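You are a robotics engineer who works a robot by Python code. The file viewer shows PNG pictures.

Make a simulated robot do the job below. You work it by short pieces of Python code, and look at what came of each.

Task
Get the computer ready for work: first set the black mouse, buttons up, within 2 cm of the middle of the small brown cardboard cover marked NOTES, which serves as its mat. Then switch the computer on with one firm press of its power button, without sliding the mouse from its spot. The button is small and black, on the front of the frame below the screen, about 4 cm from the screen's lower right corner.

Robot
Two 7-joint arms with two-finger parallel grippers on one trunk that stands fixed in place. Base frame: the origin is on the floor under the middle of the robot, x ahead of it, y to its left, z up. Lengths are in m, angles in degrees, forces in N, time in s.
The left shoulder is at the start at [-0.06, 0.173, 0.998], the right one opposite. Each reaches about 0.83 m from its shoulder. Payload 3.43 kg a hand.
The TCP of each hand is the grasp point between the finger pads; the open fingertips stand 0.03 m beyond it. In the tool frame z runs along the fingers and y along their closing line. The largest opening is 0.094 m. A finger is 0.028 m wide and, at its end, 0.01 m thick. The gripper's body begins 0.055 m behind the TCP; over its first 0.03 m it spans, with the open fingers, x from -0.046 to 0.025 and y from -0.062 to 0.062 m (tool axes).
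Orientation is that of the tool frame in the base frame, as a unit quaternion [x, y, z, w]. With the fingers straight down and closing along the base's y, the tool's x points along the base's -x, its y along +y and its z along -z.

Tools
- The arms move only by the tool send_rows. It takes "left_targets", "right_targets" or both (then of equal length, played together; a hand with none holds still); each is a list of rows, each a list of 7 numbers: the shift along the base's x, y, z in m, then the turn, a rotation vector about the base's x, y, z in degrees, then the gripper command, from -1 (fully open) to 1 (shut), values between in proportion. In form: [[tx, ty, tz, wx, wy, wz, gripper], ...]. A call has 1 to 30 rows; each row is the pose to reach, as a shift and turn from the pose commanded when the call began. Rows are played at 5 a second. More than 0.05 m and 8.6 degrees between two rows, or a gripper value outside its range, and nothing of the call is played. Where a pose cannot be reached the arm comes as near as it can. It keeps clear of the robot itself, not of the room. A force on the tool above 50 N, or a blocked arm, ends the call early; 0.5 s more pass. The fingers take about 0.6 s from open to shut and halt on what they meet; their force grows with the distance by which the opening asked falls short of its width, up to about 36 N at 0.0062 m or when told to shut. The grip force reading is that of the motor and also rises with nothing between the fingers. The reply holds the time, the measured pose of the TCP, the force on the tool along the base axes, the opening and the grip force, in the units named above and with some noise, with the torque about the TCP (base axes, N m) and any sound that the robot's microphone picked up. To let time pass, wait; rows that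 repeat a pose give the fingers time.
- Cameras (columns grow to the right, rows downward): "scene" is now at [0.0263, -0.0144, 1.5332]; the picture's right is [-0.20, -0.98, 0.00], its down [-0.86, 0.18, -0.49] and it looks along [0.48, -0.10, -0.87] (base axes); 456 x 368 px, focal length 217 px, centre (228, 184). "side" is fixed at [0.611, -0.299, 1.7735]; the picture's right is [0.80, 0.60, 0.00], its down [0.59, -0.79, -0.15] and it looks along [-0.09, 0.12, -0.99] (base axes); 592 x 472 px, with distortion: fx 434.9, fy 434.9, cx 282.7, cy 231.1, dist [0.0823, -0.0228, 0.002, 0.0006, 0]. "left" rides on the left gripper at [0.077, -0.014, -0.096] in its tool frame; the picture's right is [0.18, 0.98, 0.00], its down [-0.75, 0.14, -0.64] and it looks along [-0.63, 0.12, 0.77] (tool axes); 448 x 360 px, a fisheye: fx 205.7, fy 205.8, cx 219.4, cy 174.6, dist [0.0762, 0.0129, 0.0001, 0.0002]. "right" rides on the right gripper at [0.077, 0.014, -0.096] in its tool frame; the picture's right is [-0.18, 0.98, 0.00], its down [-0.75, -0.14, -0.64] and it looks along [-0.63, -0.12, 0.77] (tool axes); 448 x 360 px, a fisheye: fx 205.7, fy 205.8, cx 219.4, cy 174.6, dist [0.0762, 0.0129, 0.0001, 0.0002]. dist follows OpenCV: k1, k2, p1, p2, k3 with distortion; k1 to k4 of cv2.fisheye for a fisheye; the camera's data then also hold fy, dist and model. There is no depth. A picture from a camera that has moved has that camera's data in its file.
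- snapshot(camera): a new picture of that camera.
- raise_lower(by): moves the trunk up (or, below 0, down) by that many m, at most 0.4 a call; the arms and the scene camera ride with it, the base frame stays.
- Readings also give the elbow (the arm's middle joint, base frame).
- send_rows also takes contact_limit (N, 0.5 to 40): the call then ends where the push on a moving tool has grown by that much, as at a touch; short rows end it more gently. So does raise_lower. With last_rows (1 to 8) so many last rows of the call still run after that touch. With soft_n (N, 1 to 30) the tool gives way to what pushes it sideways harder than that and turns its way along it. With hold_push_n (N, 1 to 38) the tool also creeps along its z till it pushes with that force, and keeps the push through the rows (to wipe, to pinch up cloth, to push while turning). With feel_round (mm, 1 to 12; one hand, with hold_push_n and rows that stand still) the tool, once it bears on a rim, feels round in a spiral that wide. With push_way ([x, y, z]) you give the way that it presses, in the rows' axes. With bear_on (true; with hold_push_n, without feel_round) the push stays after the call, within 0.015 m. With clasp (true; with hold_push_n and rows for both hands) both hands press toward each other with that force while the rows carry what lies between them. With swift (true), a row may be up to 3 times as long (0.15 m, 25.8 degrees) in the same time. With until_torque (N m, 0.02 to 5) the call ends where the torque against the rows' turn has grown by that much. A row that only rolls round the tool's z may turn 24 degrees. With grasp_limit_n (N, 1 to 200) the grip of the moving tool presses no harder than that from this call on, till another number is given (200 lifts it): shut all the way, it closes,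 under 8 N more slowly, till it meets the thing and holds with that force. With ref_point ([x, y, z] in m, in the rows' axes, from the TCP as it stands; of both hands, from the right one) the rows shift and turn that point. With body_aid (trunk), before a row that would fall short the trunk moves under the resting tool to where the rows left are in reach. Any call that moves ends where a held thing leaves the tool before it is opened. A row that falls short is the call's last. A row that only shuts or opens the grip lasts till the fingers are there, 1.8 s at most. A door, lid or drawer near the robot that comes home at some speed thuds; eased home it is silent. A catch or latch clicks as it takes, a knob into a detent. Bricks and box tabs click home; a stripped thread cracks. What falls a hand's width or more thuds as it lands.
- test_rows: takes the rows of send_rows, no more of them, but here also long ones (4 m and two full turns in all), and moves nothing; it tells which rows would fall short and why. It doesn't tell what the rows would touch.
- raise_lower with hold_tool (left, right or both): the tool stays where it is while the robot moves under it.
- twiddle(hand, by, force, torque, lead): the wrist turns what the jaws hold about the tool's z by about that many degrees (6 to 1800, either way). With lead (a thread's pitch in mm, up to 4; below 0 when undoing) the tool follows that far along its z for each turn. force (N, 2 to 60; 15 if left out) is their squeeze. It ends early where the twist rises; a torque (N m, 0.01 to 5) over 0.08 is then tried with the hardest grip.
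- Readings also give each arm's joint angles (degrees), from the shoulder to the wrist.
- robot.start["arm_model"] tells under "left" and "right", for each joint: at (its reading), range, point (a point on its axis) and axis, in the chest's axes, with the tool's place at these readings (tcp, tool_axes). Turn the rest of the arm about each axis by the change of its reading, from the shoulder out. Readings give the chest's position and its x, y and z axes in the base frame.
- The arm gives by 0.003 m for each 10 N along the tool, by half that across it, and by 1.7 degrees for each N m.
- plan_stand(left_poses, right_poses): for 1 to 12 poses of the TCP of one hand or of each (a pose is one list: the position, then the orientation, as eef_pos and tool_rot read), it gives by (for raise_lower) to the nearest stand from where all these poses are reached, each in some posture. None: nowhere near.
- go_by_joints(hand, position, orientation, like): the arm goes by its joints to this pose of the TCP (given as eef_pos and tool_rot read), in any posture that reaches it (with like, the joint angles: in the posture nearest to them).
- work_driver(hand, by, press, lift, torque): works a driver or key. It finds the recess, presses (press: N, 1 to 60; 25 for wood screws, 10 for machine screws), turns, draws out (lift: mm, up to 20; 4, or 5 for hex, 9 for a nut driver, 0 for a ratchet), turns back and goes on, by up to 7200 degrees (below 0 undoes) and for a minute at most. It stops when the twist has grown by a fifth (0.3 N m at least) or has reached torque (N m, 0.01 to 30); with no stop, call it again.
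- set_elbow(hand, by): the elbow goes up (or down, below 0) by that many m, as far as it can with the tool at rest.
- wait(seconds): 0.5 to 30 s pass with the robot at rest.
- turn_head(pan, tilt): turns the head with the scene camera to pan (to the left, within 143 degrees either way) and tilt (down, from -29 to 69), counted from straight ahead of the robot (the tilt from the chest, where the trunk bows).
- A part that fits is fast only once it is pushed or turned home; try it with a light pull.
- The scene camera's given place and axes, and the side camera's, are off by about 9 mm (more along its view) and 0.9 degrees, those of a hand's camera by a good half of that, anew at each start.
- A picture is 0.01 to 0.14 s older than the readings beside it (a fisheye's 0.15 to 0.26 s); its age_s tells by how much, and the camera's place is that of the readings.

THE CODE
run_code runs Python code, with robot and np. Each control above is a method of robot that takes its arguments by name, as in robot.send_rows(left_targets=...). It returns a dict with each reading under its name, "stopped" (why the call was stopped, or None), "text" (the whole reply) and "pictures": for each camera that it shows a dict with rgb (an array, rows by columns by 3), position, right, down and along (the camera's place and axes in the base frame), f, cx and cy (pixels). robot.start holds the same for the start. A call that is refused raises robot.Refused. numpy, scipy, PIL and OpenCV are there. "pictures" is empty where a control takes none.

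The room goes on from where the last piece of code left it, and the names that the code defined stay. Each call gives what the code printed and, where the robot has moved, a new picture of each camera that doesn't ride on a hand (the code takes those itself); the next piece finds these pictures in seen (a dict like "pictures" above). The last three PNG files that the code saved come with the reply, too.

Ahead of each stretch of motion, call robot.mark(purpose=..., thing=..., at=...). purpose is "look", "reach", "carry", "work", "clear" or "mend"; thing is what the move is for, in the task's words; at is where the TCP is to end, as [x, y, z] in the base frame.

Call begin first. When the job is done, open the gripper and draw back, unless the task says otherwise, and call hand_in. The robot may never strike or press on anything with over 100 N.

Request:
begin()

```text
The code runs in /workdir/runs/start0.
time_s: 0.0
left_eef_pos: [0.2977, -0.0055, 1.1019]
left_tool_rot: [0.0, 1.0, 0.0, 0.0]
left_contact_force: [0.4, -0.1, 0.7]
left_ft_torque: [-0.02, 0.04, -0.02]
left_width: 0.094
left_grasp_force: 0.1
left_joint angles: [-47.7, 16.5, -5.4, 85.0, -19.0, 86.2, 43.4]
left_elbow: [0.0704, 0.1901, 1.293]
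right_eef_pos: [0.3038, -0.3015, 1.0296]
right_tool_rot: [0.0, 1.0, 0.0, 0.0]
right_contact_force: [-0.4, 1.5, -0.6]
right_ft_torque: [0.0, -0.02, 0.01]
right_width: 0.0938
right_grasp_force: 0.1
right_joint angles: [1.6, -1.6, -2.4, 100.0, -20.2, 72.3, -0.8]
right_elbow: [0.0101, -0.2857, 1.2955]
trunk travel left (down, up): [-0.275, 0.06]
chest position: [-0.0891, -0.0008, 1.0025]
chest axes: [[0.9891, -0.0002, -0.1472], [0.0002, 1.0, 0.0], [0.1472, 0.0, 0.9891]]
head pan, tilt: [-11.6, 60.9]
at 0 s; pictures: scene, side
```

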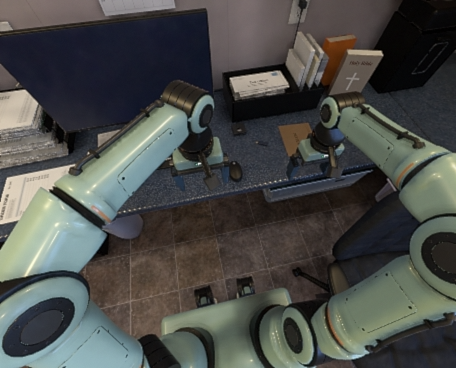

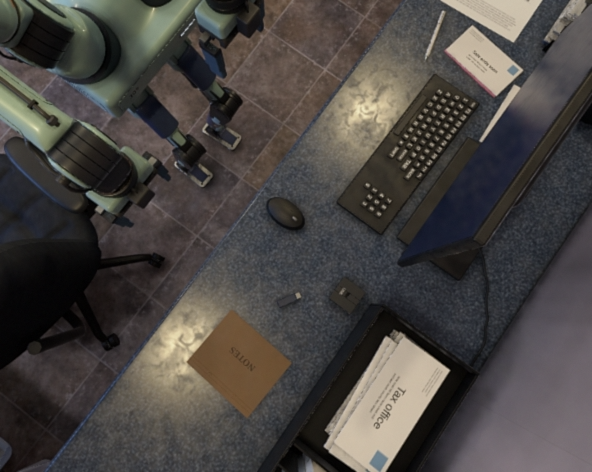

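```python
from PIL import Image
import cv2, json
print(robot.start.keys())
P=robot.start['pictures']
for k,v in P.items():
    print(k,{a:b for a,b in v.items() if a!='rgb'})
def save(pic,name,scale=2,box=None):
    im=Image.fromarray(np.asarray(pic['rgb']).astype(np.uint8))
    if box: im=im.crop(box)
    im=im.resize((im.width*scale,im.height*scale),Image.LANCZOS)
    im.save(name)
save(P['scene'],'scene.png',3)
save(P['side'],'side.png',2)
L0=robot.snapshot(camera='left'); R0=robot.snapshot(camera='right')
print(L0['text'])
l=L0['pictures']['left']; r=R0['pictures']['right']
print({a:b for a,b in l.items() if a!='rgb'})
print({a:b for a,b in r.items() if a!='rgb'})
save({'rgb':np.hstack([l['rgb'],r['rgb']])},'hands.png',2)
print(robot.start['arm_model'])
```

```text
dict_keys(['stopped', 'text', 'time_s', 'left_eef_pos', 'left_tool_rot', 'left_contact_force', 'left_ft_torque', 'left_width', 'left_grasp_force', 'left_joint angles', 'left_elbow', 'right_eef_pos', 'right_tool_rot', 'right_contact_force', 'right_ft_torque', 'right_width', 'right_grasp_force', 'right_joint angles', 'right_elbow', 'trunk travel left (down, up)', 'chest position', 'chest axes', 'head pan, tilt', 'pictures', 'arm_model'])
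scene {'position': array([ 0.0263, -0.0144,  1.5332]), 'right': array([-0.2012, -0.9795,  0.    ]), 'down': array([-0.8562,  0.1759, -0.4859]), 'along': array([ 0.4759, -0.0978, -0.874 ]), 'f': 216.9, 'cx': 228.0, 'cy': 184.0, 'age_s': 0.045}
right {'position': array([ 0.2278, -0.2881,  1.1257]), 'right': array([ 0.1848,  0.9828, -0.002 ]), 'down': array([ 0.7538, -0.1404,  0.6419]), 'along': array([ 0.6306, -0.1201, -0.7668]), 'f': 205.7, 'cx': 219.4, 'cy': 174.6, 'fy': 205.8, 'dist': array([0.0762, 0.0129, 0.0001, 0.0002]), 'model': 'fisheye', 'age_s': 0.221}
left {'position': array([ 0.2202, -0.0197,  1.1987]), 'right': array([-0.1823,  0.9833,  0.0015]), 'down': array([0.7535, 0.1387, 0.6425]), 'along': array([ 0.6316,  0.1183, -0.7663]), 'f': 205.7, 'cx': 219.4, 'cy': 174.6, 'fy': 205.8, 'dist': array([0.0762, 0.0129, 0.0001, 0.0002]), 'model': 'fisheye', 'age_s': 0.235}
side {'position': array([ 0.611 , -0.299 ,  1.7735]), 'right': array([0.801 , 0.5986, 0.    ]), 'down': array([ 0.5917, -0.7917, -0.1519]), 'along': array([-0.0909,  0.1217, -0.9884]), 'f': 434.9, 'cx': 282.7, 'cy': 231.1, 'fy': 434.9, 'dist': array([ 0.0823, -0.0228,  0.002 ,  0.0006,  0.    ]), 'model': 'radial', 'age_s': 0.068}
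taken
{'position': array([ 0.2202, -0.0197,  1.1987]), 'right': array([-0.1823,  0.9833,  0.0015]), 'down': array([0.7535, 0.1387, 0.6425]), 'along': array([ 0.6316,  0.1183, -0.7663]), 'f': 205.7, 'cx': 219.4, 'cy': 174.6, 'fy': 205.8, 'dist': array([0.0762, 0.0129, 0.0001, 0.0002]), 'model': 'fisheye', 'age_s': 0.235}
{'position': array([ 0.2278, -0.2881,  1.1257]), 'right': array([ 0.1848,  0.9828, -0.002 ]), 'down': array([ 0.7538, -0.1404,  0.6419]), 'along': array([ 0.6306, -0.1201, -0.7668]), 'f': 205.7, 'cx': 219.4, 'cy': 174.6, 'fy': 205.8, 'dist': array([0.0762, 0.0129, 0.0001, 0.0002]), 'model': 'fisheye', 'age_s': 0.221}
{'left': {'at': [-47.65, 16.48, -5.37, 84.95, -18.99, 86.18, 43.43], 'range': [[-129.0, 129.0], [-84.0, 118.0], [-147.0, 147.0], [2.0, 147.0], [-164.0, 164.0], [-115.0, 115.0], [-172.0, 172.0]], 'point': [[0.03, 0.1192, -0.1485], [0.03, 0.1734, 0.0], [0.0485, 0.1862, 0.0941], [0.1169, 0.1911, 0.312], [0.1906, 0.1326, 0.3504], [0.3376, -0.0063, 0.3587], [0.3479, -0.0063, 0.2894]], 'axis': [[0.0, 0.3429, 0.9394], [0.7391, 0.6328, -0.231], [-0.1911, -0.1318, -0.9727], [0.6754, 0.7014, -0.2278], [-0.7263, 0.6862, -0.0408], [0.6802, 0.726, 0.1012], [-0.1472, 0.0001, 0.9891]], 'slides': [False, False, False, False, False, False, False], 'tcp': [0.3678, -0.0063, 0.1559], 'tool_axes': [[-0.9891, 0.0002, -0.1472], [0.0002, 1.0, 0.0], [0.1472, -0.0001, -0.9891]]}, 'right': {'at': [1.58, -1.6, -2.39, 99.98, -20.21, 72.31, -0.85], 'range': [[-129.0, 129.0], [-84.0, 118.0], [-147.0, 147.0], [2.0, 147.0], [-164.0, 164.0], [-115.0, 115.0], [-172.0, 172.0]], 'point': [[0.03, -0.1192, -0.1485], [0.03, -0.1734, 0.0], [0.0273, -0.2065, 0.0909], [0.0564, -0.2864, 0.3029], [0.1556, -0.3001, 0.3205], [0.3553, -0.303, 0.288], [0.3656, -0.303, 0.2188]], 'axis': [[0.0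, 0.3429, -0.9394], [0.0275, 0.939, 0.3428], [-0.0278, -0.342, 0.9393], [0.0692, 0.9367, 0.3432], [0.987, -0.0141, -0.1603], [0.0147, 0.9999, 0.0023], [0.1472, 0.0001, -0.9891]], 'slides': [False, False, False, False, False, False, False], 'tcp': [0.3855, -0.303, 0.0853], 'tool_axes': [[-0.9891, 0.0001, -0.1472], [0.0001, 1.0, 0.0001], [0.1472, 0.0001, -0.9891]]}}
at 0 s; pictures: scene.png, side.png, hands.png
```

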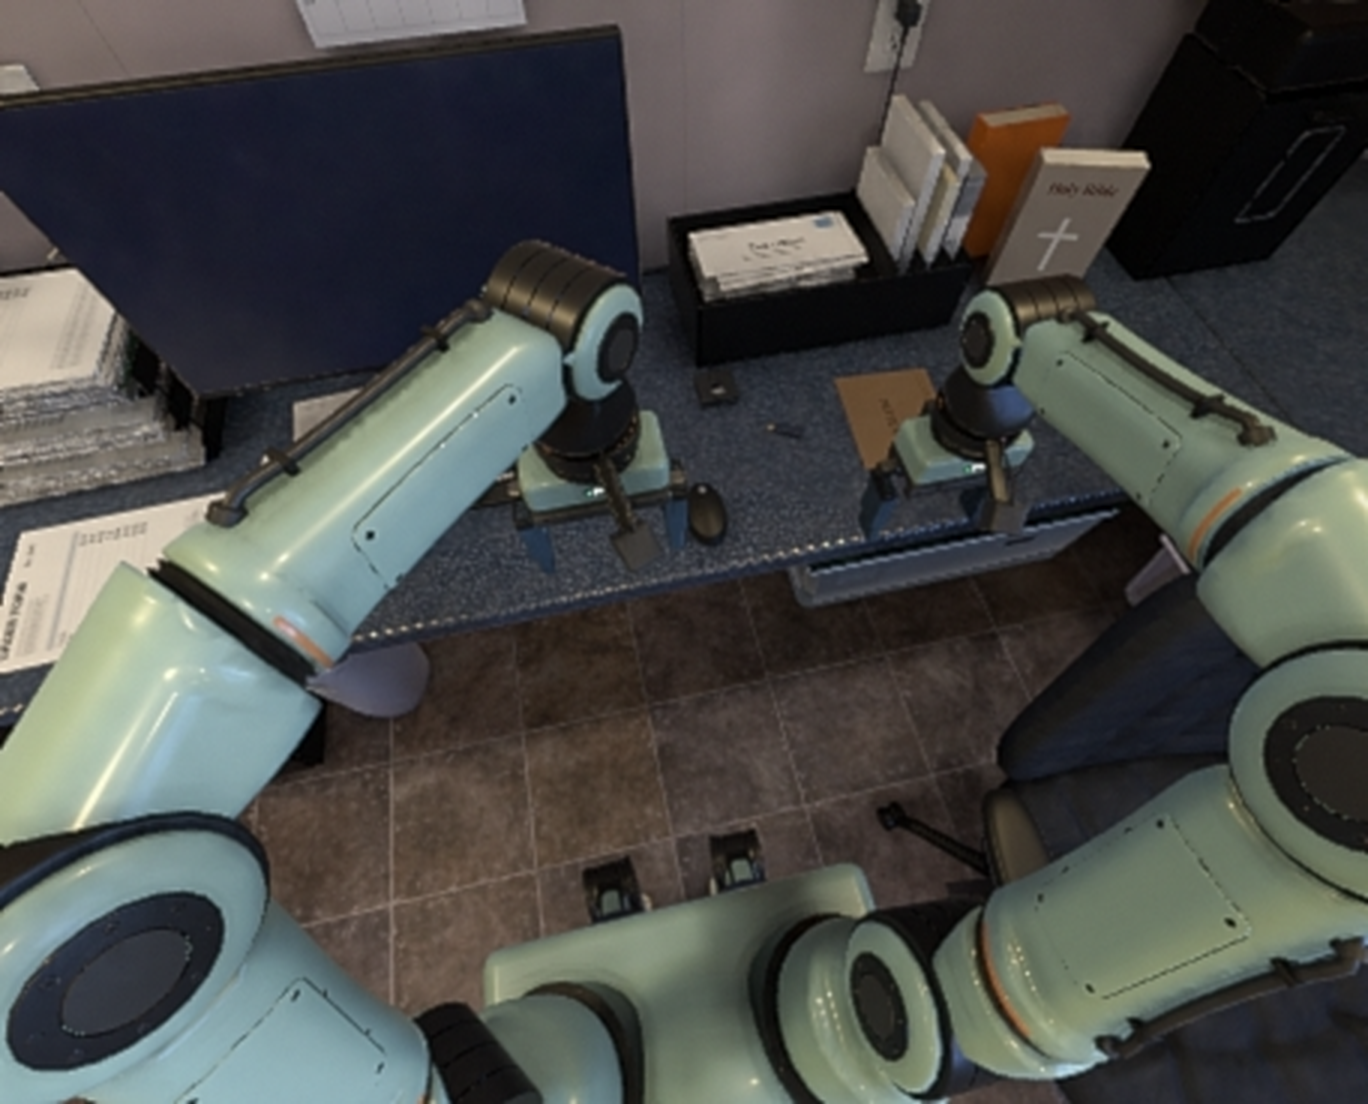

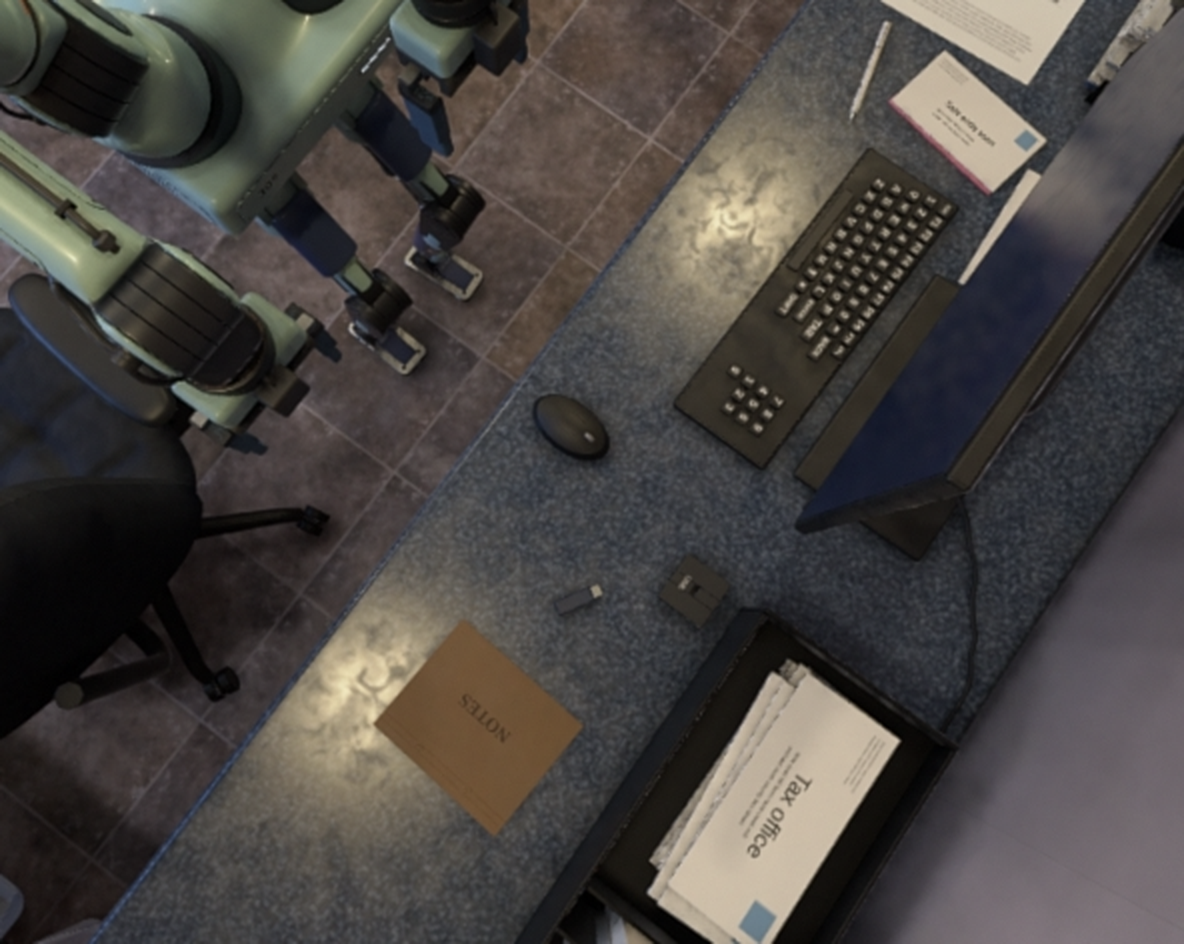

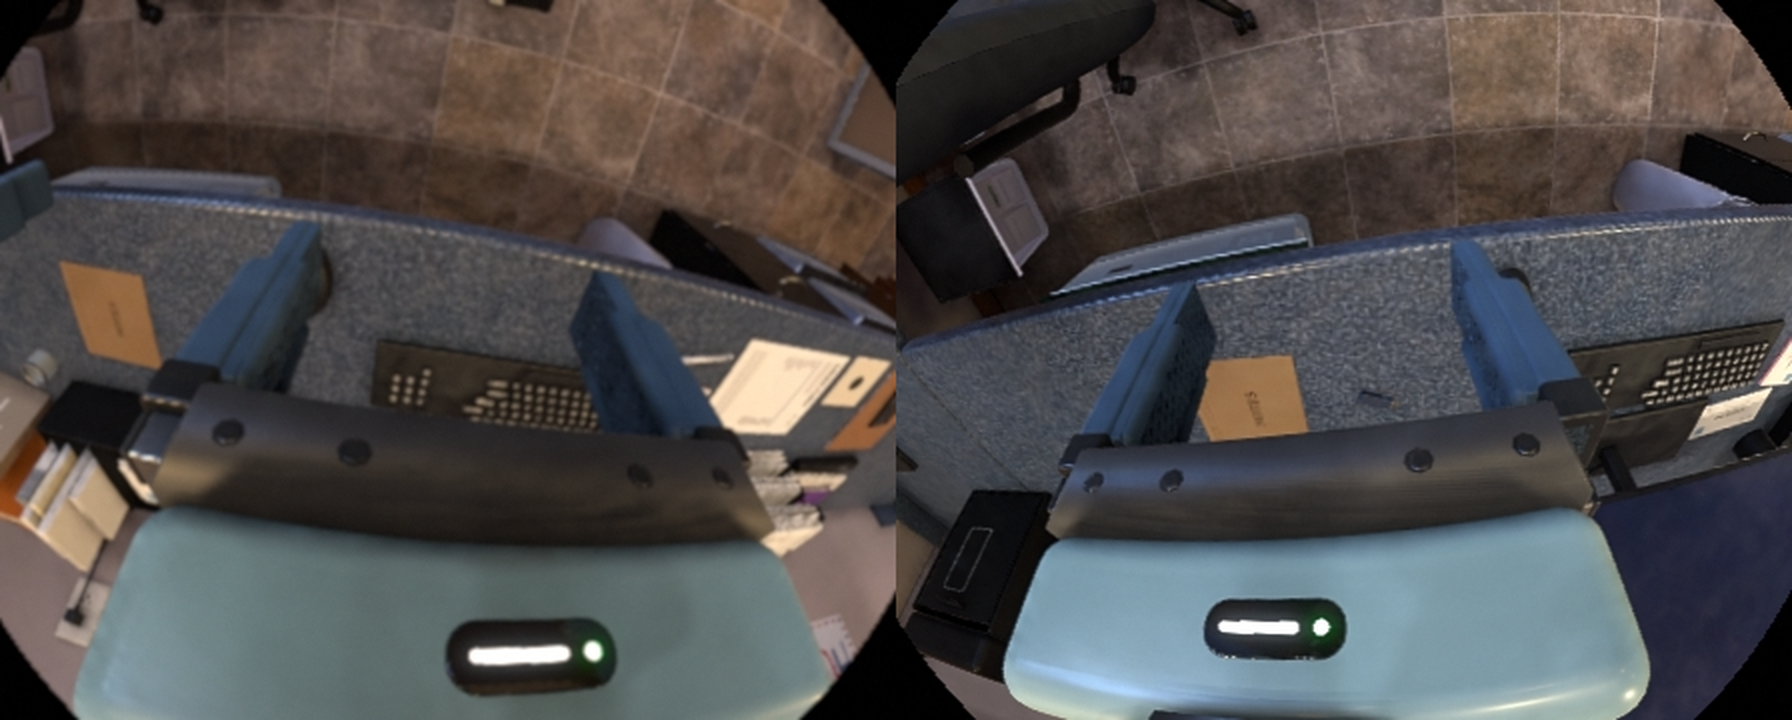

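```python
from scipy.spatial.transform import Rotation as Rot
def Kd(c):
    K=np.array([[c['f'],0,c['cx']],[0,c.get('fy',c['f']),c['cy']],[0,0,1.]])
    return K
def Rm(c): return np.array([c['right'],c['down'],c['along']]).T
def ray(c,u,v):
    K=Kd(c); p=np.array([[[u,v]]],float); m=c.get('model')
    if m=='fisheye': q=cv2.fisheye.undistortPoints(p,K,np.array(c['dist'],float))[0,0]
    elif m=='radial': q=cv2.undistortPoints(p,K,np.array(c['dist'],float))[0,0]
    else: q=np.array([(u-c['cx'])/c['f'],(v-c['cy'])/c['f']])
    d=Rm(c)@np.array([q[0],q[1],1.]); return np.array(c['position']),d/np.linalg.norm(d)
def proj(c,X):
    x=np.linalg.solve(Rm(c),np.array(X,float)-c['position']); K=Kd(c); m=c.get('model')
    if m=='fisheye':
        r=np.hypot(x[0],x[1]); th=np.arctan2(r,x[2]); k=c['dist']
        td=th*(1+k[0]*th**2+k[1]*th**4+k[2]*th**6+k[3]*th**8)
        return np.array([K[0,0]*td*x[0]/r+K[0,2],K[1,1]*td*x[1]/r+K[1,2]])
    d=np.array(c['dist'],float) if m=='radial' else np.zeros(5)
    return cv2.projectPoints(x.reshape(1,1,3),np.zeros(3),np.zeros(3),K,d)[0][0,0]
def onz(c,u,v,z):
    o,d=ray(c,u,v); return o+d*(z-o[2])/d[2]
def tri(*obs):
    A=np.zeros((3,3));b=np.zeros(3);rs=[]
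    for c,u,v in obs:
        o,d=ray(c,u,v); M=np.eye(3)-np.outer(d,d);A+=M;b+=M@o;rs.append((o,M))
    X=np.linalg.solve(A,b); return X,[round(float(np.linalg.norm(M@(X-o))),4) for o,M in rs]
def crop(pic,box,scale,name,gain=1,gamma=1,grid=10):
    a=np.asarray(pic['rgb']).astype(float)/255
    a=np.clip((a*gain)**gamma,0,1)*255
    im=Image.fromarray(a.astype(np.uint8)).crop(box)
    im=im.resize((im.width*scale,im.height*scale),Image.BICUBIC)
    a=np.array(im)
    if grid:
      for u in range(-(-box[0]//grid)*grid,box[2],grid):
        x=int((u-box[0]+.5)*scale); cv2.line(a,(x,0),(x,8),(255,255,0),1); cv2.putText(a,str(u),(x-12,20),0,.35,(255,255,0))
      for v in range(-(-box[1]//grid)*grid,box[3],grid):
        y=int((v-box[1]+.5)*scale); cv2.line(a,(0,y),(8,y),(255,255,0),1); cv2.putText(a,str(v),(10,y+4),0,.35,(255,255,0))
    Image.fromarray(a).save(name); return a
np.set_printoptions(precision=4,suppress=True)
sc0,sd0=P['scene'],P['side']
crop(sd0,(170,180,440,430),4,'a.png',1.2,.7)
crop(sc0,(190,90,340,200),8,'b.png',1.2,.7)
crop(r,(130,110,448,300),4,'c.png',1.2,.7)
```

```text
at 0 s; pictures: a.png, b.png, c.png
```

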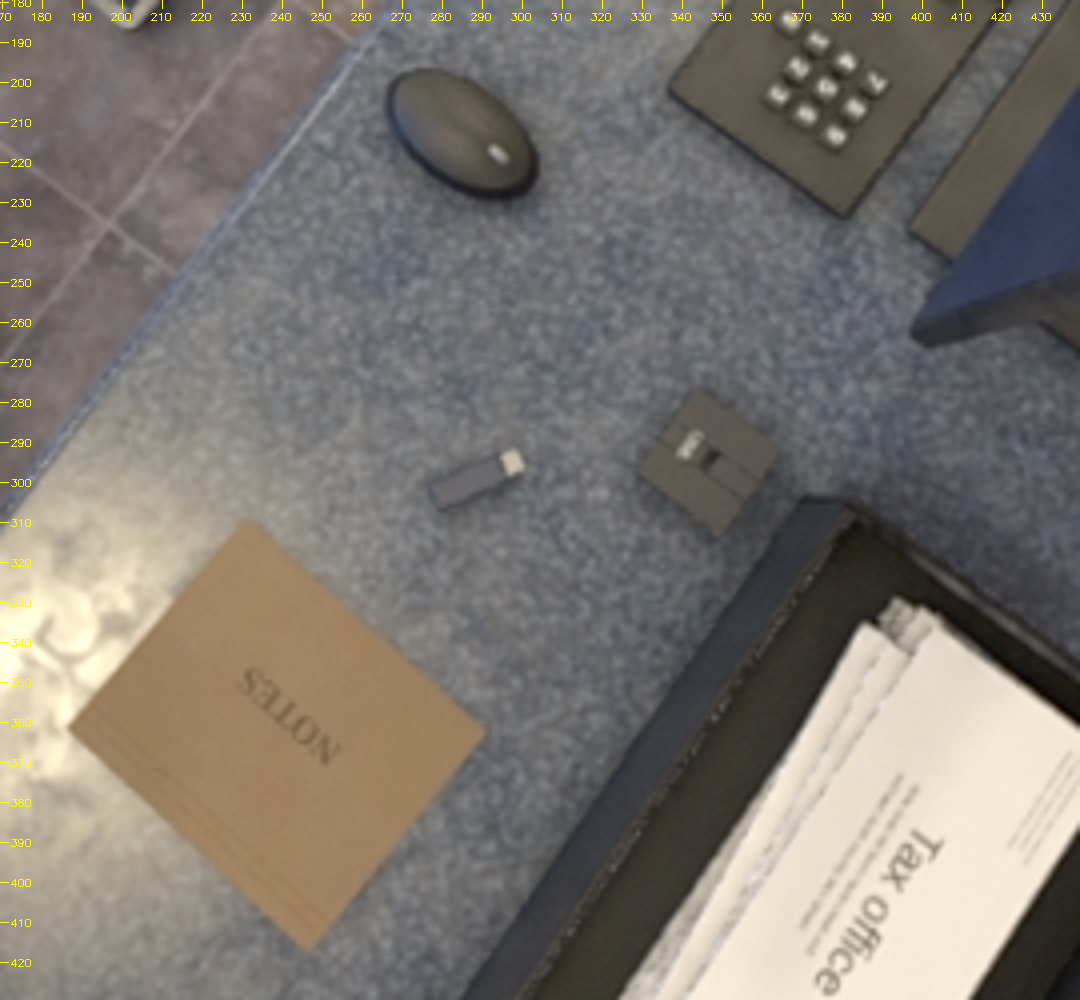

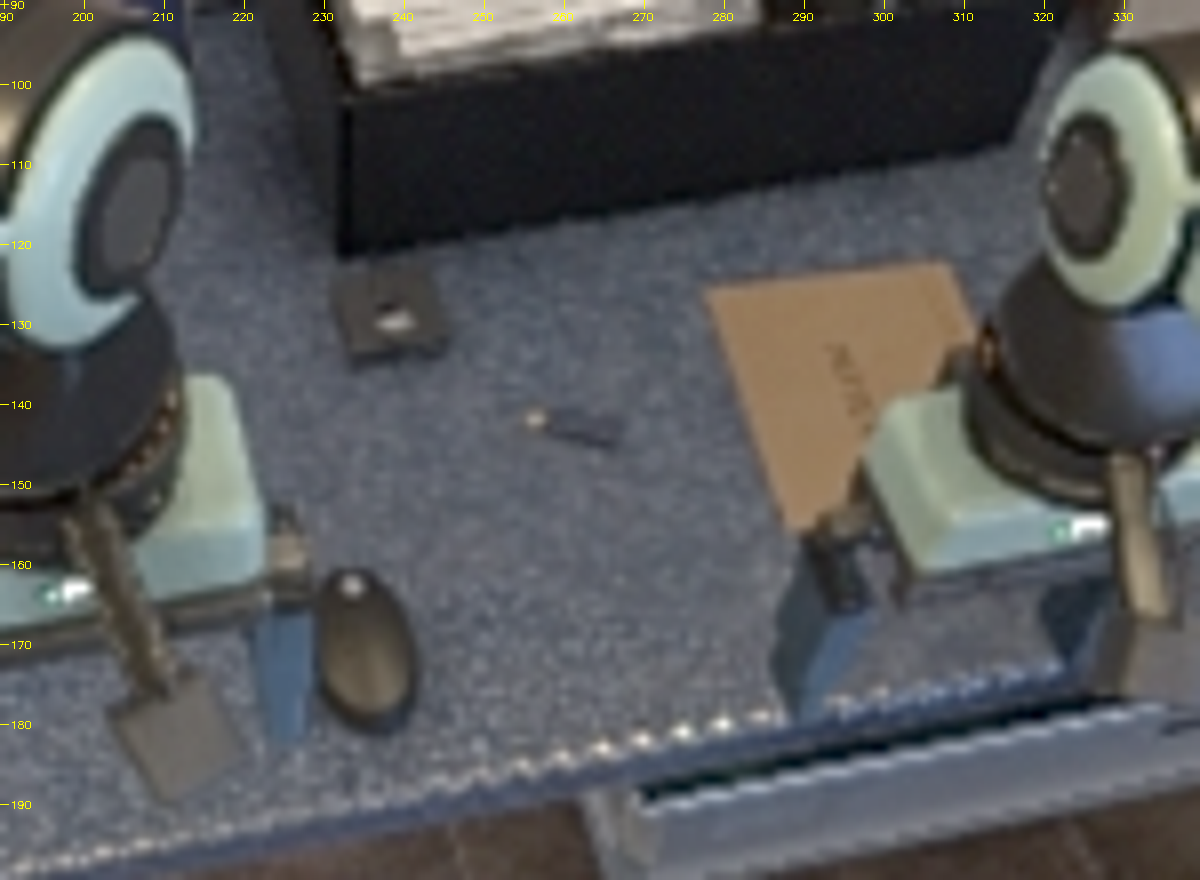

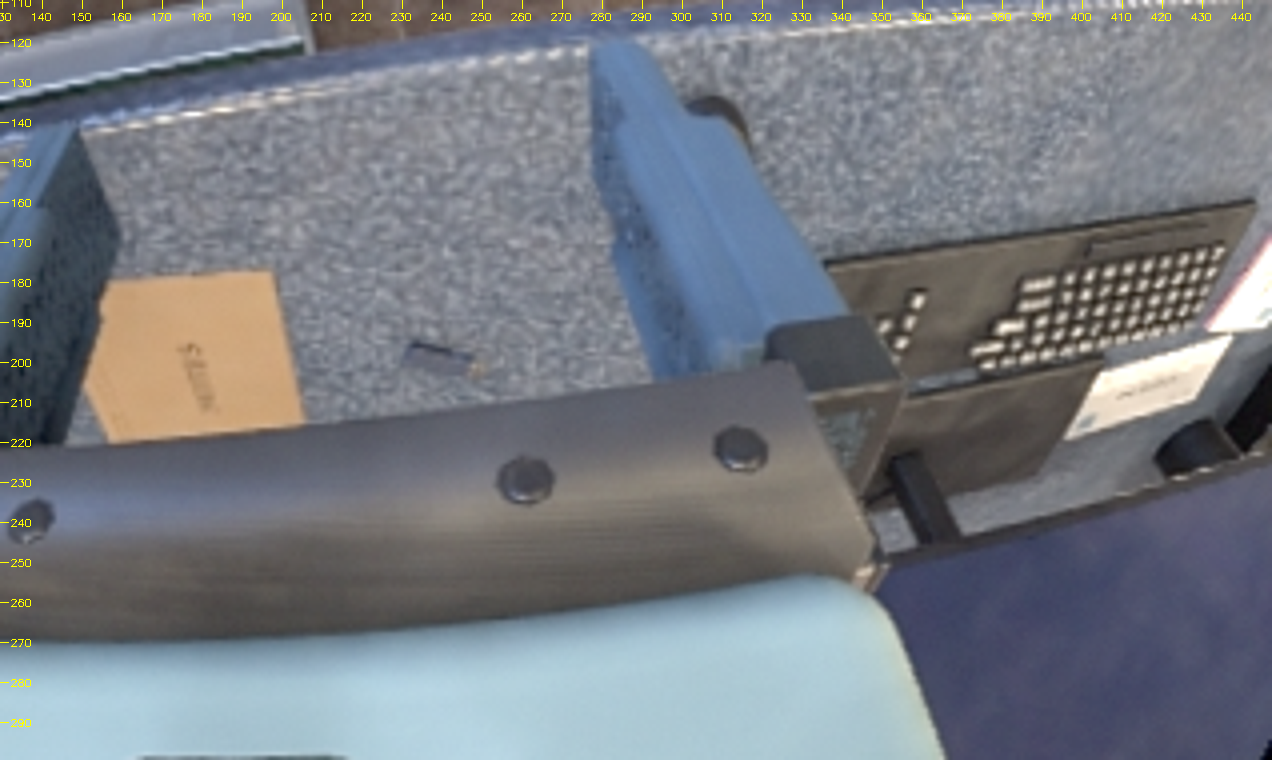

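```python
crop(l,(10,100,320,260),4,'c.png',1.2,.7)
crop(sc0,(0,0,230,160),5,'b.png',1.3,.6)
crop(sd0,(380,0,592,300),4,'a.png',1.3,.6)
print('cover near-left',tri((sd0,231.5,308.5),(sc0,287.7,156),(r,197.7,177.3)))
print('cover far-left',tri((sd0,291,362.3),(sc0,277.6,125.6)))
print('cover far-right',tri((sd0,247.3,417.3),(sc0,308,122.3)))
print('usb',tri((sd0,297.5,295),(sc0,256.3,142),(r,248.7,202)))
print('usb label',tri((sd0,342.3,290.5),(sc0,239,129.5)))
print('wheel',tri((sd0,294.2,217.8),(sc0,233.6,162.6)))
print('mouse',tri((sd0,285,212.7),(sc0,235.3,170.5)))
```

```text
cover near-left (array([ 0.5314, -0.391 ,  0.7575]), [0.0032, 0.0045, 0.0071])
cover far-left (array([ 0.7107, -0.3989,  0.7623]), [0.0017, 0.0017])
cover far-right (array([ 0.7015, -0.5478,  0.763 ]), [0.0006, 0.0006])
usb (array([ 0.636 , -0.2773,  0.7588]), [0.0049, 0.0053, 0.0095])
usb label (array([ 0.708 , -0.2055,  0.7808]), [0.0008, 0.0008])
wheel (array([ 0.5232, -0.139 ,  0.7946]), [0.0011, 0.0011])
mouse (array([ 0.4966, -0.1399,  0.7751]), [0.0021, 0.0021])
at 0 s; pictures: c.png, b.png, a.png
```

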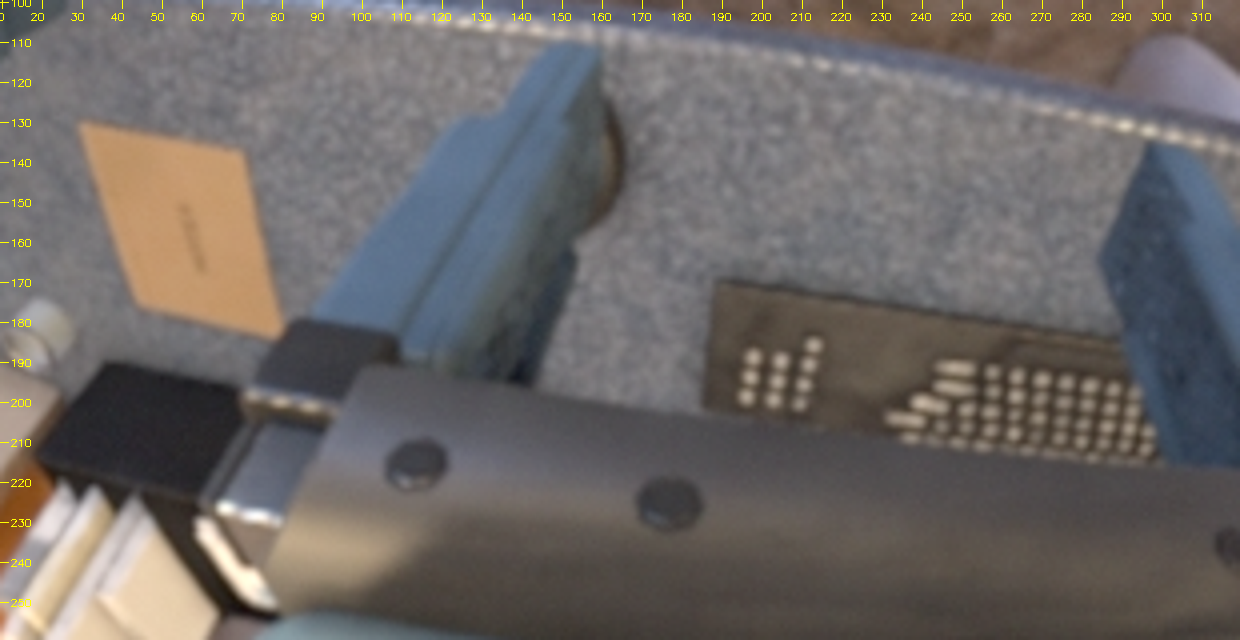

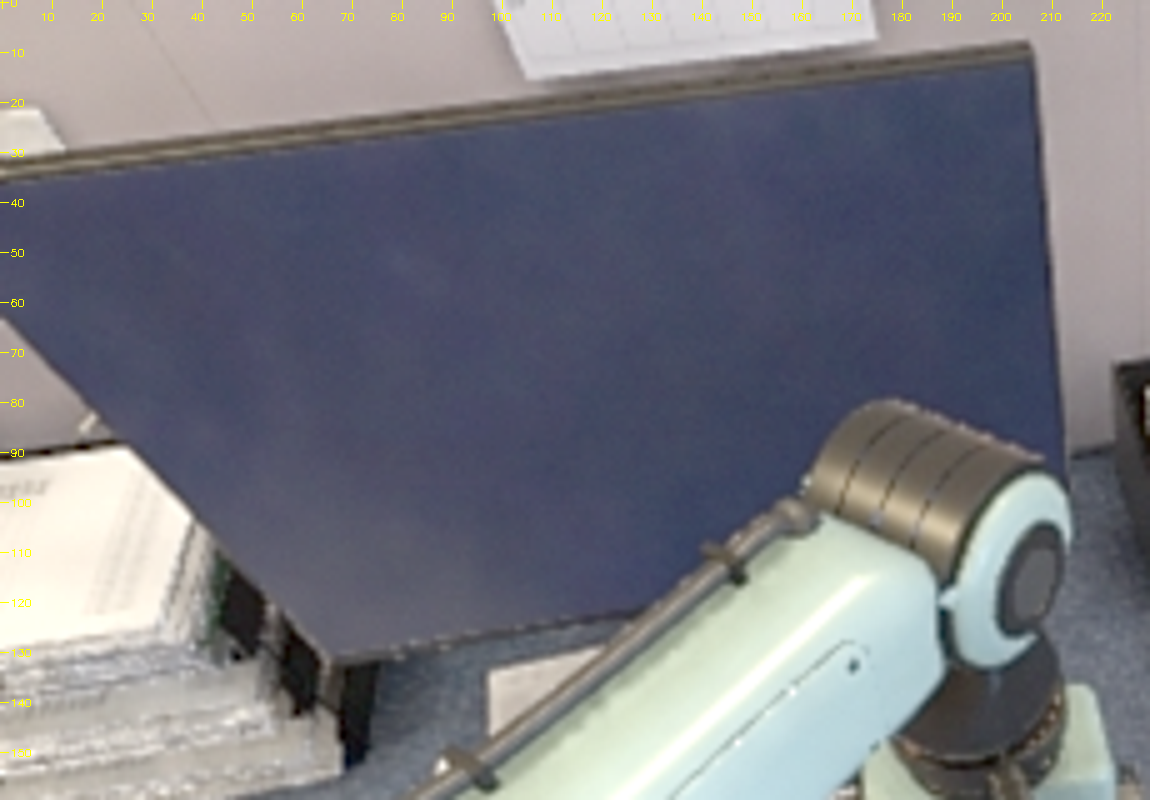

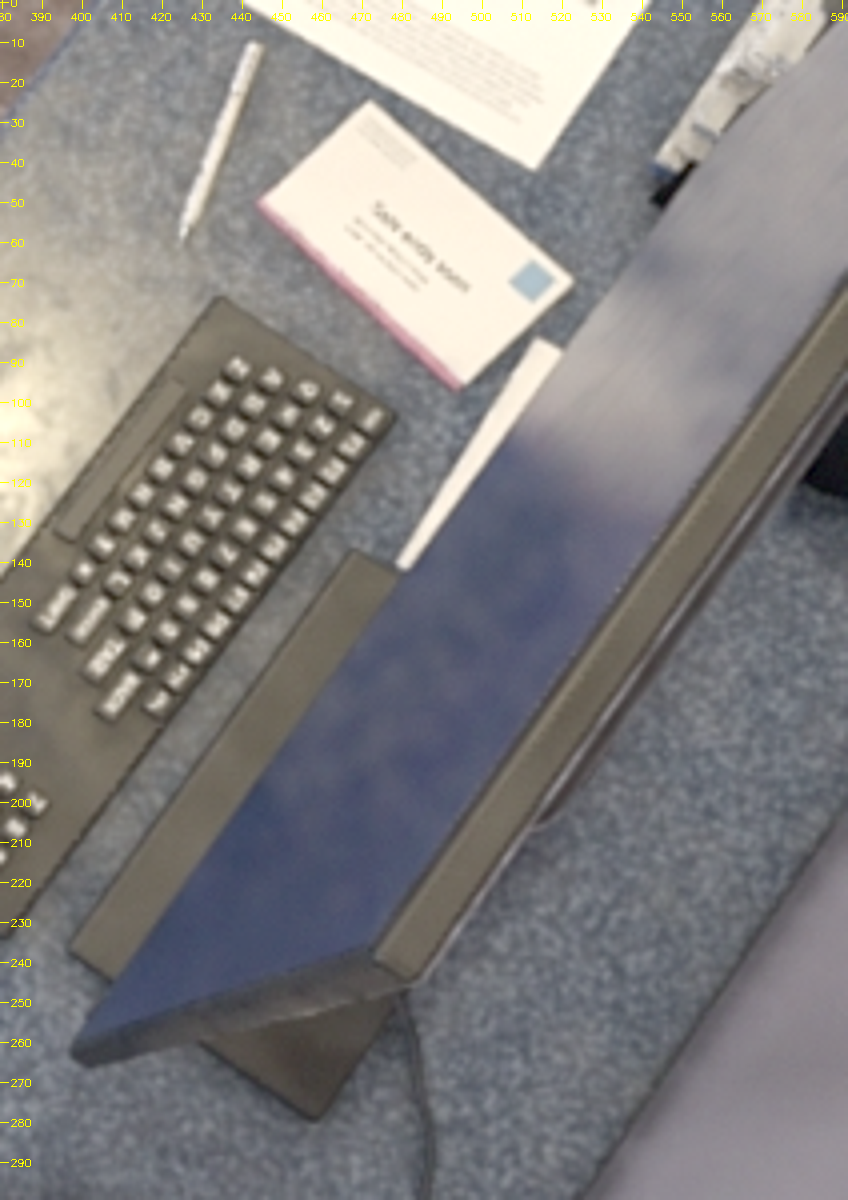

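```python
from scipy.optimize import least_squares
cams={'sd':sd0,'sc':sc0,'l':l,'r':r}
obs={
'NL':dict(sd=(231.5,308.5),sc=(287.7,156),r=(197.7,177.3),l=(70.5,137.3)),
'NR':dict(sd=(186.3,361.3),l=(29.3,130.2)),
'FL':dict(sd=(291,362.3),sc=(277.6,125.6),l=(80.3,184.8)),
'FR':dict(sd=(247.3,417.3),sc=(308,122.3),l=(44,175.3)),
'usb':dict(sd=(297.5,295),sc=(256.3,142),r=(248.7,202)),
'lab':dict(sd=(342.3,290.5),sc=(239,129.5)),
'wheel':dict(sd=(294.2,217.8),sc=(233.6,162.6)),
'kbNR':dict(sd=(336.5,202),l=(188.5,169.9)),
'kbNL':dict(sd=(434.3,73.3),r=(443,159.9)),
'k0':dict(sd=(367,185),l=(213,185.7),r=(359,184)),
'k3':dict(sd=(364.2,203),l=(198,188.7)),
'k9':dict(sd=(378.5,213),l=(196,199)),
'kZ':dict(sd=(439,91.3),r=(433.7,172.3)),
'scrTR':dict(sd=(472.5,238.5),sc=(206.3,11)),
'boxNL':dict(sd=(371,303),sc=(232,121.5)),
'env':dict(sd=(514,84),sc=(97,133.5)),
}
flat=['NL','NR','FL','FR']
def adj(c,p):
    R=Rot.from_rotvec(p[3:]).as_matrix(); d=dict(c)
    d['position']=np.array(c['position'])+p[:3]
    for k in('right','down','along'): d[k]=R@np.array(c[k])
    return d
def bundle(cams,obs,flat,sig,extra=None):
    cn=list(cams); pn=list(obs)
    X0=[tri(*[(cams[c],*uv) for c,uv in obs[p].items()])[0] for p in pn]
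    def unpack(x):
        C={c:adj(cams[c],x[6*i:6*i+6]) for i,c in enumerate(cn)}
        X={p:x[6*len(cn)+3*i:6*len(cn)+3*i+3] for i,p in enumerate(pn)}
        return C,X
    def f(x):
        C,X=unpack(x); res=[]
        for p in pn:
            for c,uv in obs[p].items(): res+=list((proj(C[c],X[p])-uv)/.5)
        for i,c in enumerate(cn):
            res+=list(x[6*i:6*i+3]/sig[c][0])+list(x[6*i+3:6*i+6]/np.radians(sig[c][1]))
        zs=np.array([X[p][2] for p in flat]); res+=list((zs-zs.mean())/.0005)
        return np.array(res)
    s=least_squares(f,np.r_[np.zeros(6*len(cn)),np.ravel(X0)],loss='soft_l1',x_scale=.01)
    C,X=unpack(s.x); cov=np.linalg.inv(s.jac.T@s.jac); sd=np.sqrt(np.diag(cov))
    for i,c in enumerate(cn): print(c,s.x[6*i:6*i+3],np.degrees(s.x[6*i+3:6*i+6]))
    for i,p in enumerate(pn): print(p,X[p],sd[6*len(cn)+3*i:6*len(cn)+3*i+3],{c:np.round(proj(C[c],X[p])-uv,1).tolist() for c,uv in obs[p].items()})
    return C,X
sig={'sd':(.006,.55),'sc':(.006,.55),'l':(.0035,.35),'r':(.0035,.35)}
C,X=bundle(cams,obs,flat,sig)
cover=np.mean([X[p] for p in flat],0); print('cover',cover)
a=np.asarray(sd0['rgb']).astype(float)
big=cv2.resize(a[190:236,258:312].astype(np.float32),None,fx=8,fy=8,interpolation=cv2.INTER_CUBIC)
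m=(big[...,2]<52).astype(np.uint8)
cs,_=cv2.findContours(m,cv2.RETR_EXTERNAL,cv2.CHAIN_APPROX_NONE); cc=max(cs,key=cv2.contourArea)
hull=cv2.convexHull(cc)[:,0]
vis=np.clip(big*2,0,255).astype(np.uint8).copy(); cv2.polylines(vis,[hull],True,(255,0,0),1); Image.fromarray(vis).resize((864,736)).save('a.png')
pts=np.array([onz(C['sd'],258+(u+.5)/8-.5,190+(v+.5)/8-.5,cover[2]+.012)[:2] for u,v in hull])
print(cv2.fitEllipse((pts*1000).astype(np.float32)))
for uv in [(397,262),(402,256),(401,266)]:
    print(uv,[onz(C['sd'],*uv,z) for z in(.85,.88,.91)])
```

```text
sd [-0.0002 -0.0044  0.0022] [ 0.1619 -0.2571 -0.4411]
sc [ 0.0019  0.0058 -0.0021] [-0.2767  0.1938 -0.1934]
l [ 0.0013 -0.0015 -0.0011] [-0.2079  0.0794  0.0994]
r [-0.0021  0.0013  0.001 ] [0.4562 0.0934 1.1317]
NL [ 0.5335 -0.3892  0.7518] [0.0051 0.005  0.0074] {'sd': [-0.2, -0.2], 'sc': [0.1, 0.2], 'r': [-0.0, 0.1], 'l': [-0.0, 0.6]}
NR [ 0.5231 -0.5408  0.7519] [0.0053 0.0061 0.0074] {'sd': [0.1, 0.0], 'l': [-0.1, -0.1]}
FL [ 0.7154 -0.4036  0.752 ] [0.0067 0.0055 0.0074] {'sd': [0.3, 0.0], 'sc': [0.5, 0.1], 'l': [0.1, -0.5]}
FR [ 0.7049 -0.5538  0.7519] [0.0068 0.0065 0.0074] {'sd': [0.0, 0.0], 'sc': [0.1, 0.4], 'l': [0.0, 0.2]}
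usb [ 0.6389 -0.2743  0.754 ] [0.0059 0.0045 0.0073] {'sd': [0.1, -0.0], 'sc': [0.2, -0.3], 'r': [0.0, -0.2]}
lab [ 0.7146 -0.2062  0.7692] [0.0066 0.0046 0.0085] {'sd': [-0.2, 0.1], 'sc': [-0.5, -0.1]}
wheel [ 0.5277 -0.1375  0.7841] [0.0051 0.0041 0.0081] {'sd': [-0.2, 0.1], 'sc': [-0.8, -0.1]}
kbNR [ 0.5844 -0.0409  0.7549] [0.0057 0.0041 0.0078] {'sd': [-0.1, 0.0], 'l': [0.1, 0.0]}
kbNL [0.5906 0.3657 0.7552] [0.0072 0.008  0.01  ] {'sd': [0.1, 0.3], 'r': [0.5, -0.1]}
k0 [0.6191 0.0334 0.7665] [0.0061 0.0044 0.0074] {'sd': [0.1, -0.2], 'l': [-0.1, -0.2], 'r': [-0.1, 0.1]}
k3 [ 0.6388 -0.0072  0.7673] [0.0062 0.0043 0.0076] {'sd': [0.0, -0.0], 'l': [-0.0, -0.0]}
k9 [ 0.6792 -0.0083  0.7711] [0.0066 0.0044 0.0075] {'sd': [0.0, -0.0], 'l': [-0.0, -0.0]}
kZ [0.6252 0.3266 0.7678] [0.0072 0.0073 0.0095] {'sd': [-0.0, -0.1], 'r': [-0.1, 0.0]}
scrTR [ 0.7611 -0.0996  1.2261] [0.0058 0.0045 0.0043] {'sd': [-0.0, 0.0], 'sc': [-0.1, -0.0]}
boxNL [ 0.7855 -0.1887  0.754 ] [0.0074 0.0049 0.0091] {'sd': [-0.2, 0.1], 'sc': [-0.5, -0.1]}
env [0.7494 0.3946 0.8359] [0.0086 0.0085 0.0109] {'sd': [0.1, -0.2], 'sc': [0.5, 0.1]}
cover [ 0.6192 -0.4719  0.7519]
((505.8499755859375, -140.9611053466797), (76.94821166992188, 112.77084350585938), 88.01029968261719)
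(397, 262) [array([ 0.7649, -0.0958,  0.85  ]), array([ 0.7599, -0.1025,  0.88  ]), array([ 0.7549, -0.1093,  0.91  ])]
(402, 256) [array([ 0.7663, -0.0789,  0.85  ]), array([ 0.7612, -0.0862,  0.88  ]), array([ 0.7562, -0.0935,  0.91  ])]
(401, 266) [array([ 0.7764, -0.0978,  0.85  ]), array([ 0.771 , -0.1045,  0.88  ]), array([ 0.7656, -0.1112,  0.91  ])]
at 0 s; pictures: a.png
```

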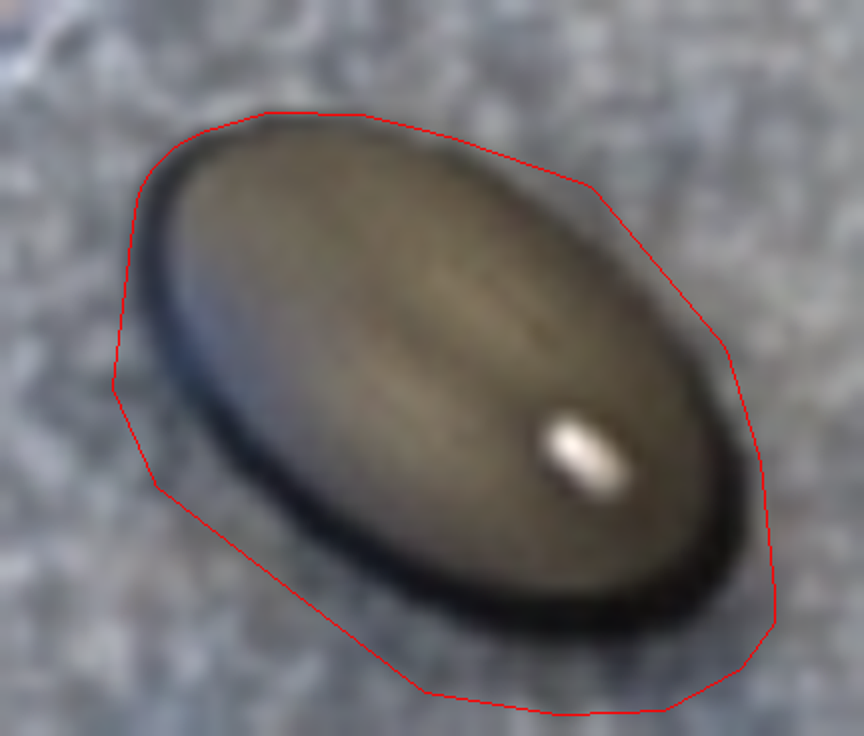

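```python
op=[(138,250),(150,185),(200,138),(290,117),(400,128),(480,160),(580,222),(670,305),(730,410),(750,500),(735,570),(680,622),(590,642),(480,622),(350,565),(240,480),(165,370)]
pts=np.array([onz(C['sd'],258+(u+.5)/16-.5,190+(v+.5)/16-.5,cover[2]+.014)[:2] for u,v in op])
print(cv2.fitEllipse((pts*1000).astype(np.float32)))
R_down=Rot.from_quat([0,1,0,0])
def ori(pitch,yaw=0,roll=0):
    return Rot.from_euler('z',yaw,degrees=True)*Rot.from_euler('y',-pitch,degrees=True)*R_down*Rot.from_euler('z',roll,degrees=True)
def pose(p,R): return [float(x) for x in list(p)+list(R.as_quat())]
print(ori(30).as_matrix())
for pitch in (0,15,25,35):
    for yw in (0,-15):
        a=robot.plan_stand(right_poses=[pose((.503,-.138,.785),ori(pitch,3)),pose((.619,-.472,.787),ori(pitch,yw)),pose((.619,-.472,.85),ori(pitch,yw))])
        print(pitch,yw,a['text'])
for pitch in (60,75,90):
    a=robot.plan_stand(right_poses=[pose((.74,-.06,.885),ori(pitch,0))]); print('R btn',pitch,a['text'])
    a=robot.plan_stand(left_poses=[pose((.74,-.06,.885),ori(pitch,0))]); print('L btn',pitch,a['text'])
```

```text
((502.56549072265625, -137.33197021484375), (62.10408020019531, 103.4747314453125), 89.96007537841797)
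[[-0.866  0.     0.5  ]
 [ 0.     1.     0.   ]
 [-0.5    0.    -0.866]]
0 0 by: None
0 -15 by: None
15 0 by: None
15 -15 by: None
25 0 by: None
25 -15 by: None
35 0 by: None
35 -15 by: None
R btn 60 by: None
L btn 60 by: None
R btn 75 by: None
L btn 75 by: None
R btn 90 by: None
L btn 90 by: None
at 0 s; pictures: scene, side
```

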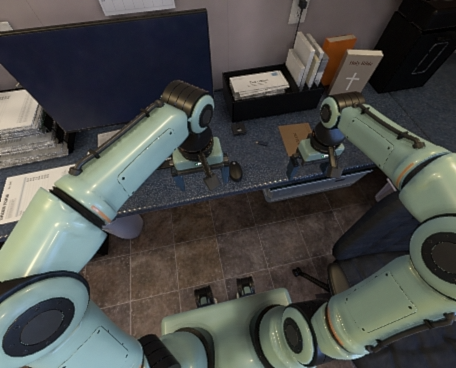

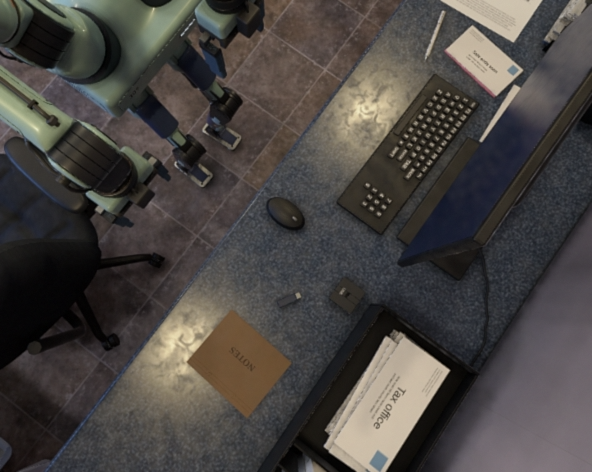

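```python
cur={'right':(np.array(robot.start['right_eef_pos']),R_down),'left':(np.array(robot.start['left_eef_pos']),R_down)}
def row(hand,p,R,g):
    p0,R0=cur[hand]; return [float(x) for x in list(np.array(p)-p0)+list((R*R0.inv()).as_rotvec(degrees=True))+[g]]
def test(hand,poses):
    a=robot.test_rows(**{hand+'_targets':[row(hand,p,R,-1) for p,R in poses]}); return a
for nm,p,R in [('mouse0',(.503,-.138,.785),ori(0)),('mouse35',(.503,-.138,.785),ori(35)),('cov35',(.619,-.472,.787),ori(35,-15)),('cov45',(.619,-.472,.787),ori(45,-20)),('cov55',(.619,-.472,.787),ori(55,-20)),('btn75',(.73,-.06,.885),ori(75,5)),('btn90',(.73,-.06,.885),ori(90,5))]:
    print(nm,test('right',[(p,R)])['text'],'|',robot.plan_stand(right_poses=[pose(p,R)])['text'])
```

```text
mouse0 every row is in reach | by: 0.0
mouse35 every row is in reach | by: 0.0
cov35 right hand would fall short: row 1 (row 1: the arm is stretched; short by 0.006 m and 0.0 degrees; the last pose is in reach with the trunk moved by 0.05 m; with body_aid the robot looks for a place from which the rows are in reach) | by: None
cov45 every row is in reach | by: None
cov55 every row is in reach | by: 0.0
btn75 every row is in reach | by: None
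btn90 every row is in reach | by: None
at 0 s; pictures: scene, side
```

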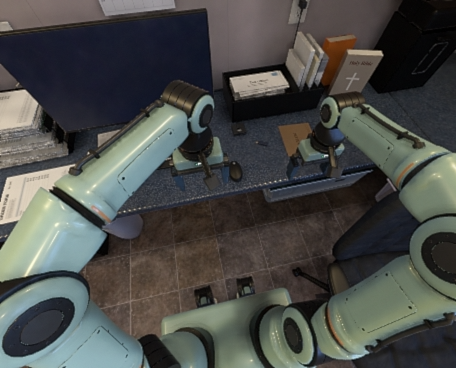

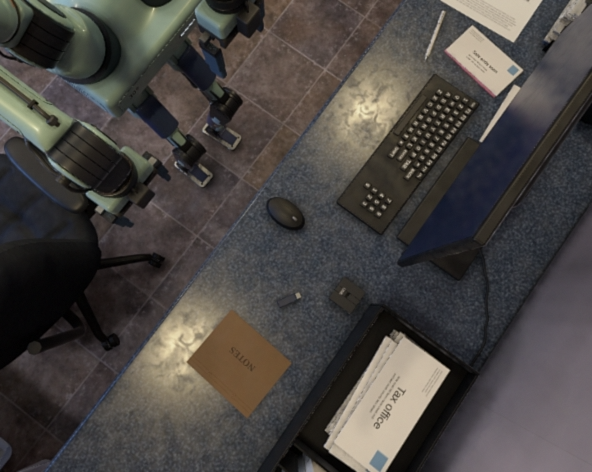

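```python
for pitch in (36,40,44):
    for yw in (-5,-12,-20):
        out=[]
        for mg in (0,.01,.02):
            d=np.array([np.cos(np.radians(yw)),np.sin(np.radians(yw)),0])
            p=np.array([.619,-.472,.788])-.010*d+mg*np.array([.92,-.39,0])
            t=test('right',[(p+[0,0,.05],ori(pitch,yw)),(p,ori(pitch,yw))])['text']
            out.append('ok' if 'every' in t else t[29:110])
        print(pitch,yw,out)
for pitch in (60,70,80,90):
    for x in (.73,.745,.76):
        print(pitch,x,test('right',[((x,-.06,.89),ori(pitch,3))])['text'][:110],'| L',test('left',[((x,-.06,.89),ori(pitch,-10))])['text'][:110])
```

```text
36 -5 ['ok', 'row 1, 2 (row 1: the arm is stretched; short by 0.01 m and 1.0 degrees; the last ', 'row 1, 2 (row 1: the arm is stretched; short by 0.025 m and 2.0 degrees; the last']
36 -12 ['ok', 'row 2 (row 2: the arm is stretched; short by 0.01 m and 0.0 degrees; the last pos', 'row 1, 2 (row 1: the arm is stretched; short by 0.018 m and 2.0 degrees; the last']
36 -20 ['ok', 'ok', 'row 1, 2 (row 1: the arm is stretched; short by 0.013 m and 1.0 degrees; the last']
40 -5 ['ok', 'ok', 'row 1, 2 (row 1: the arm is stretched; short by 0.009 m and 1.0 degrees; the last']
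40 -12 ['ok', 'ok', 'ok']
40 -20 ['ok', 'ok', 'ok']
44 -5 ['ok', 'ok', 'ok']
44 -12 ['ok', 'ok', 'ok']
44 -20 ['ok', 'ok', 'ok']
60 0.73 every row is in reach | L left hand would fall short: row 1 (row 1: the arm is stretched; short by 0.036 m and 5.0 degrees; the last pos
60 0.745 right hand would fall short: row 1 (row 1: the arm is stretched; short by 0.017 m and 2.0 degrees; the last po | L left hand would fall short: row 1 (row 1: the arm is stretched; short by 0.06 m and 7.0 degrees; no clear post
60 0.76 right hand would fall short: row 1 (row 1: the arm is stretched; short by 0.039 m and 4.0 degrees; the last po | L left hand would fall short: row 1 (row 1: the arm is stretched; short by 0.082 m and 10.0 degrees; no clear po
70 0.73 every row is in reach | L left hand would fall short: row 1 (row 1: the arm is stretched; short by 0.012 m and 2.0 degrees; the last pos
70 0.745 every row is in reach | L left hand would fall short: row 1 (row 1: the arm is stretched; short by 0.033 m and 5.0 degrees; the last pos
70 0.76 right hand would fall short: row 1 (row 1: the arm is stretched; short by 0.017 m and 2.0 degrees; the last po | L left hand would fall short: row 1 (row 1: the arm is stretched; short by 0.053 m and 7.0 degrees; no clear pos
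80 0.73 every row is in reach | L left hand would fall short: row 1 (row 1: the arm is stretched; short by 0.005 m and 1.0 degrees; the last pos
80 0.745 every row is in reach | L left hand would fall short: row 1 (row 1: the arm is stretched; short by 0.02 m and 3.0 degrees; the last pose
80 0.76 right hand would fall short: row 1 (row 1: the arm is stretched; short by 0.009 m and 1.0 degrees; the last po | L left hand would fall short: row 1 (row 1: the arm is stretched; short by 0.038 m and 6.0 degrees; no clear pos
90 0.73 every row is in reach | L left hand would fall short: row 1 (row 1: the arm is stretched; short by 0.008 m and 2.0 degrees; the last pos
90 0.745 every row is in reach | L left hand would fall short: row 1 (row 1: the arm is stretched; short by 0.02 m and 4.0 degrees; no clear post
90 0.76 right hand would fall short: row 1 (row 1: the arm is stretched; short by 0.009 m and 1.0 degrees; the last po | L left hand would fall short: row 1 (row 1: the arm is stretched; short by 0.033 m and 6.0 degrees; no clear pos
at 0 s; pictures: scene, side
```

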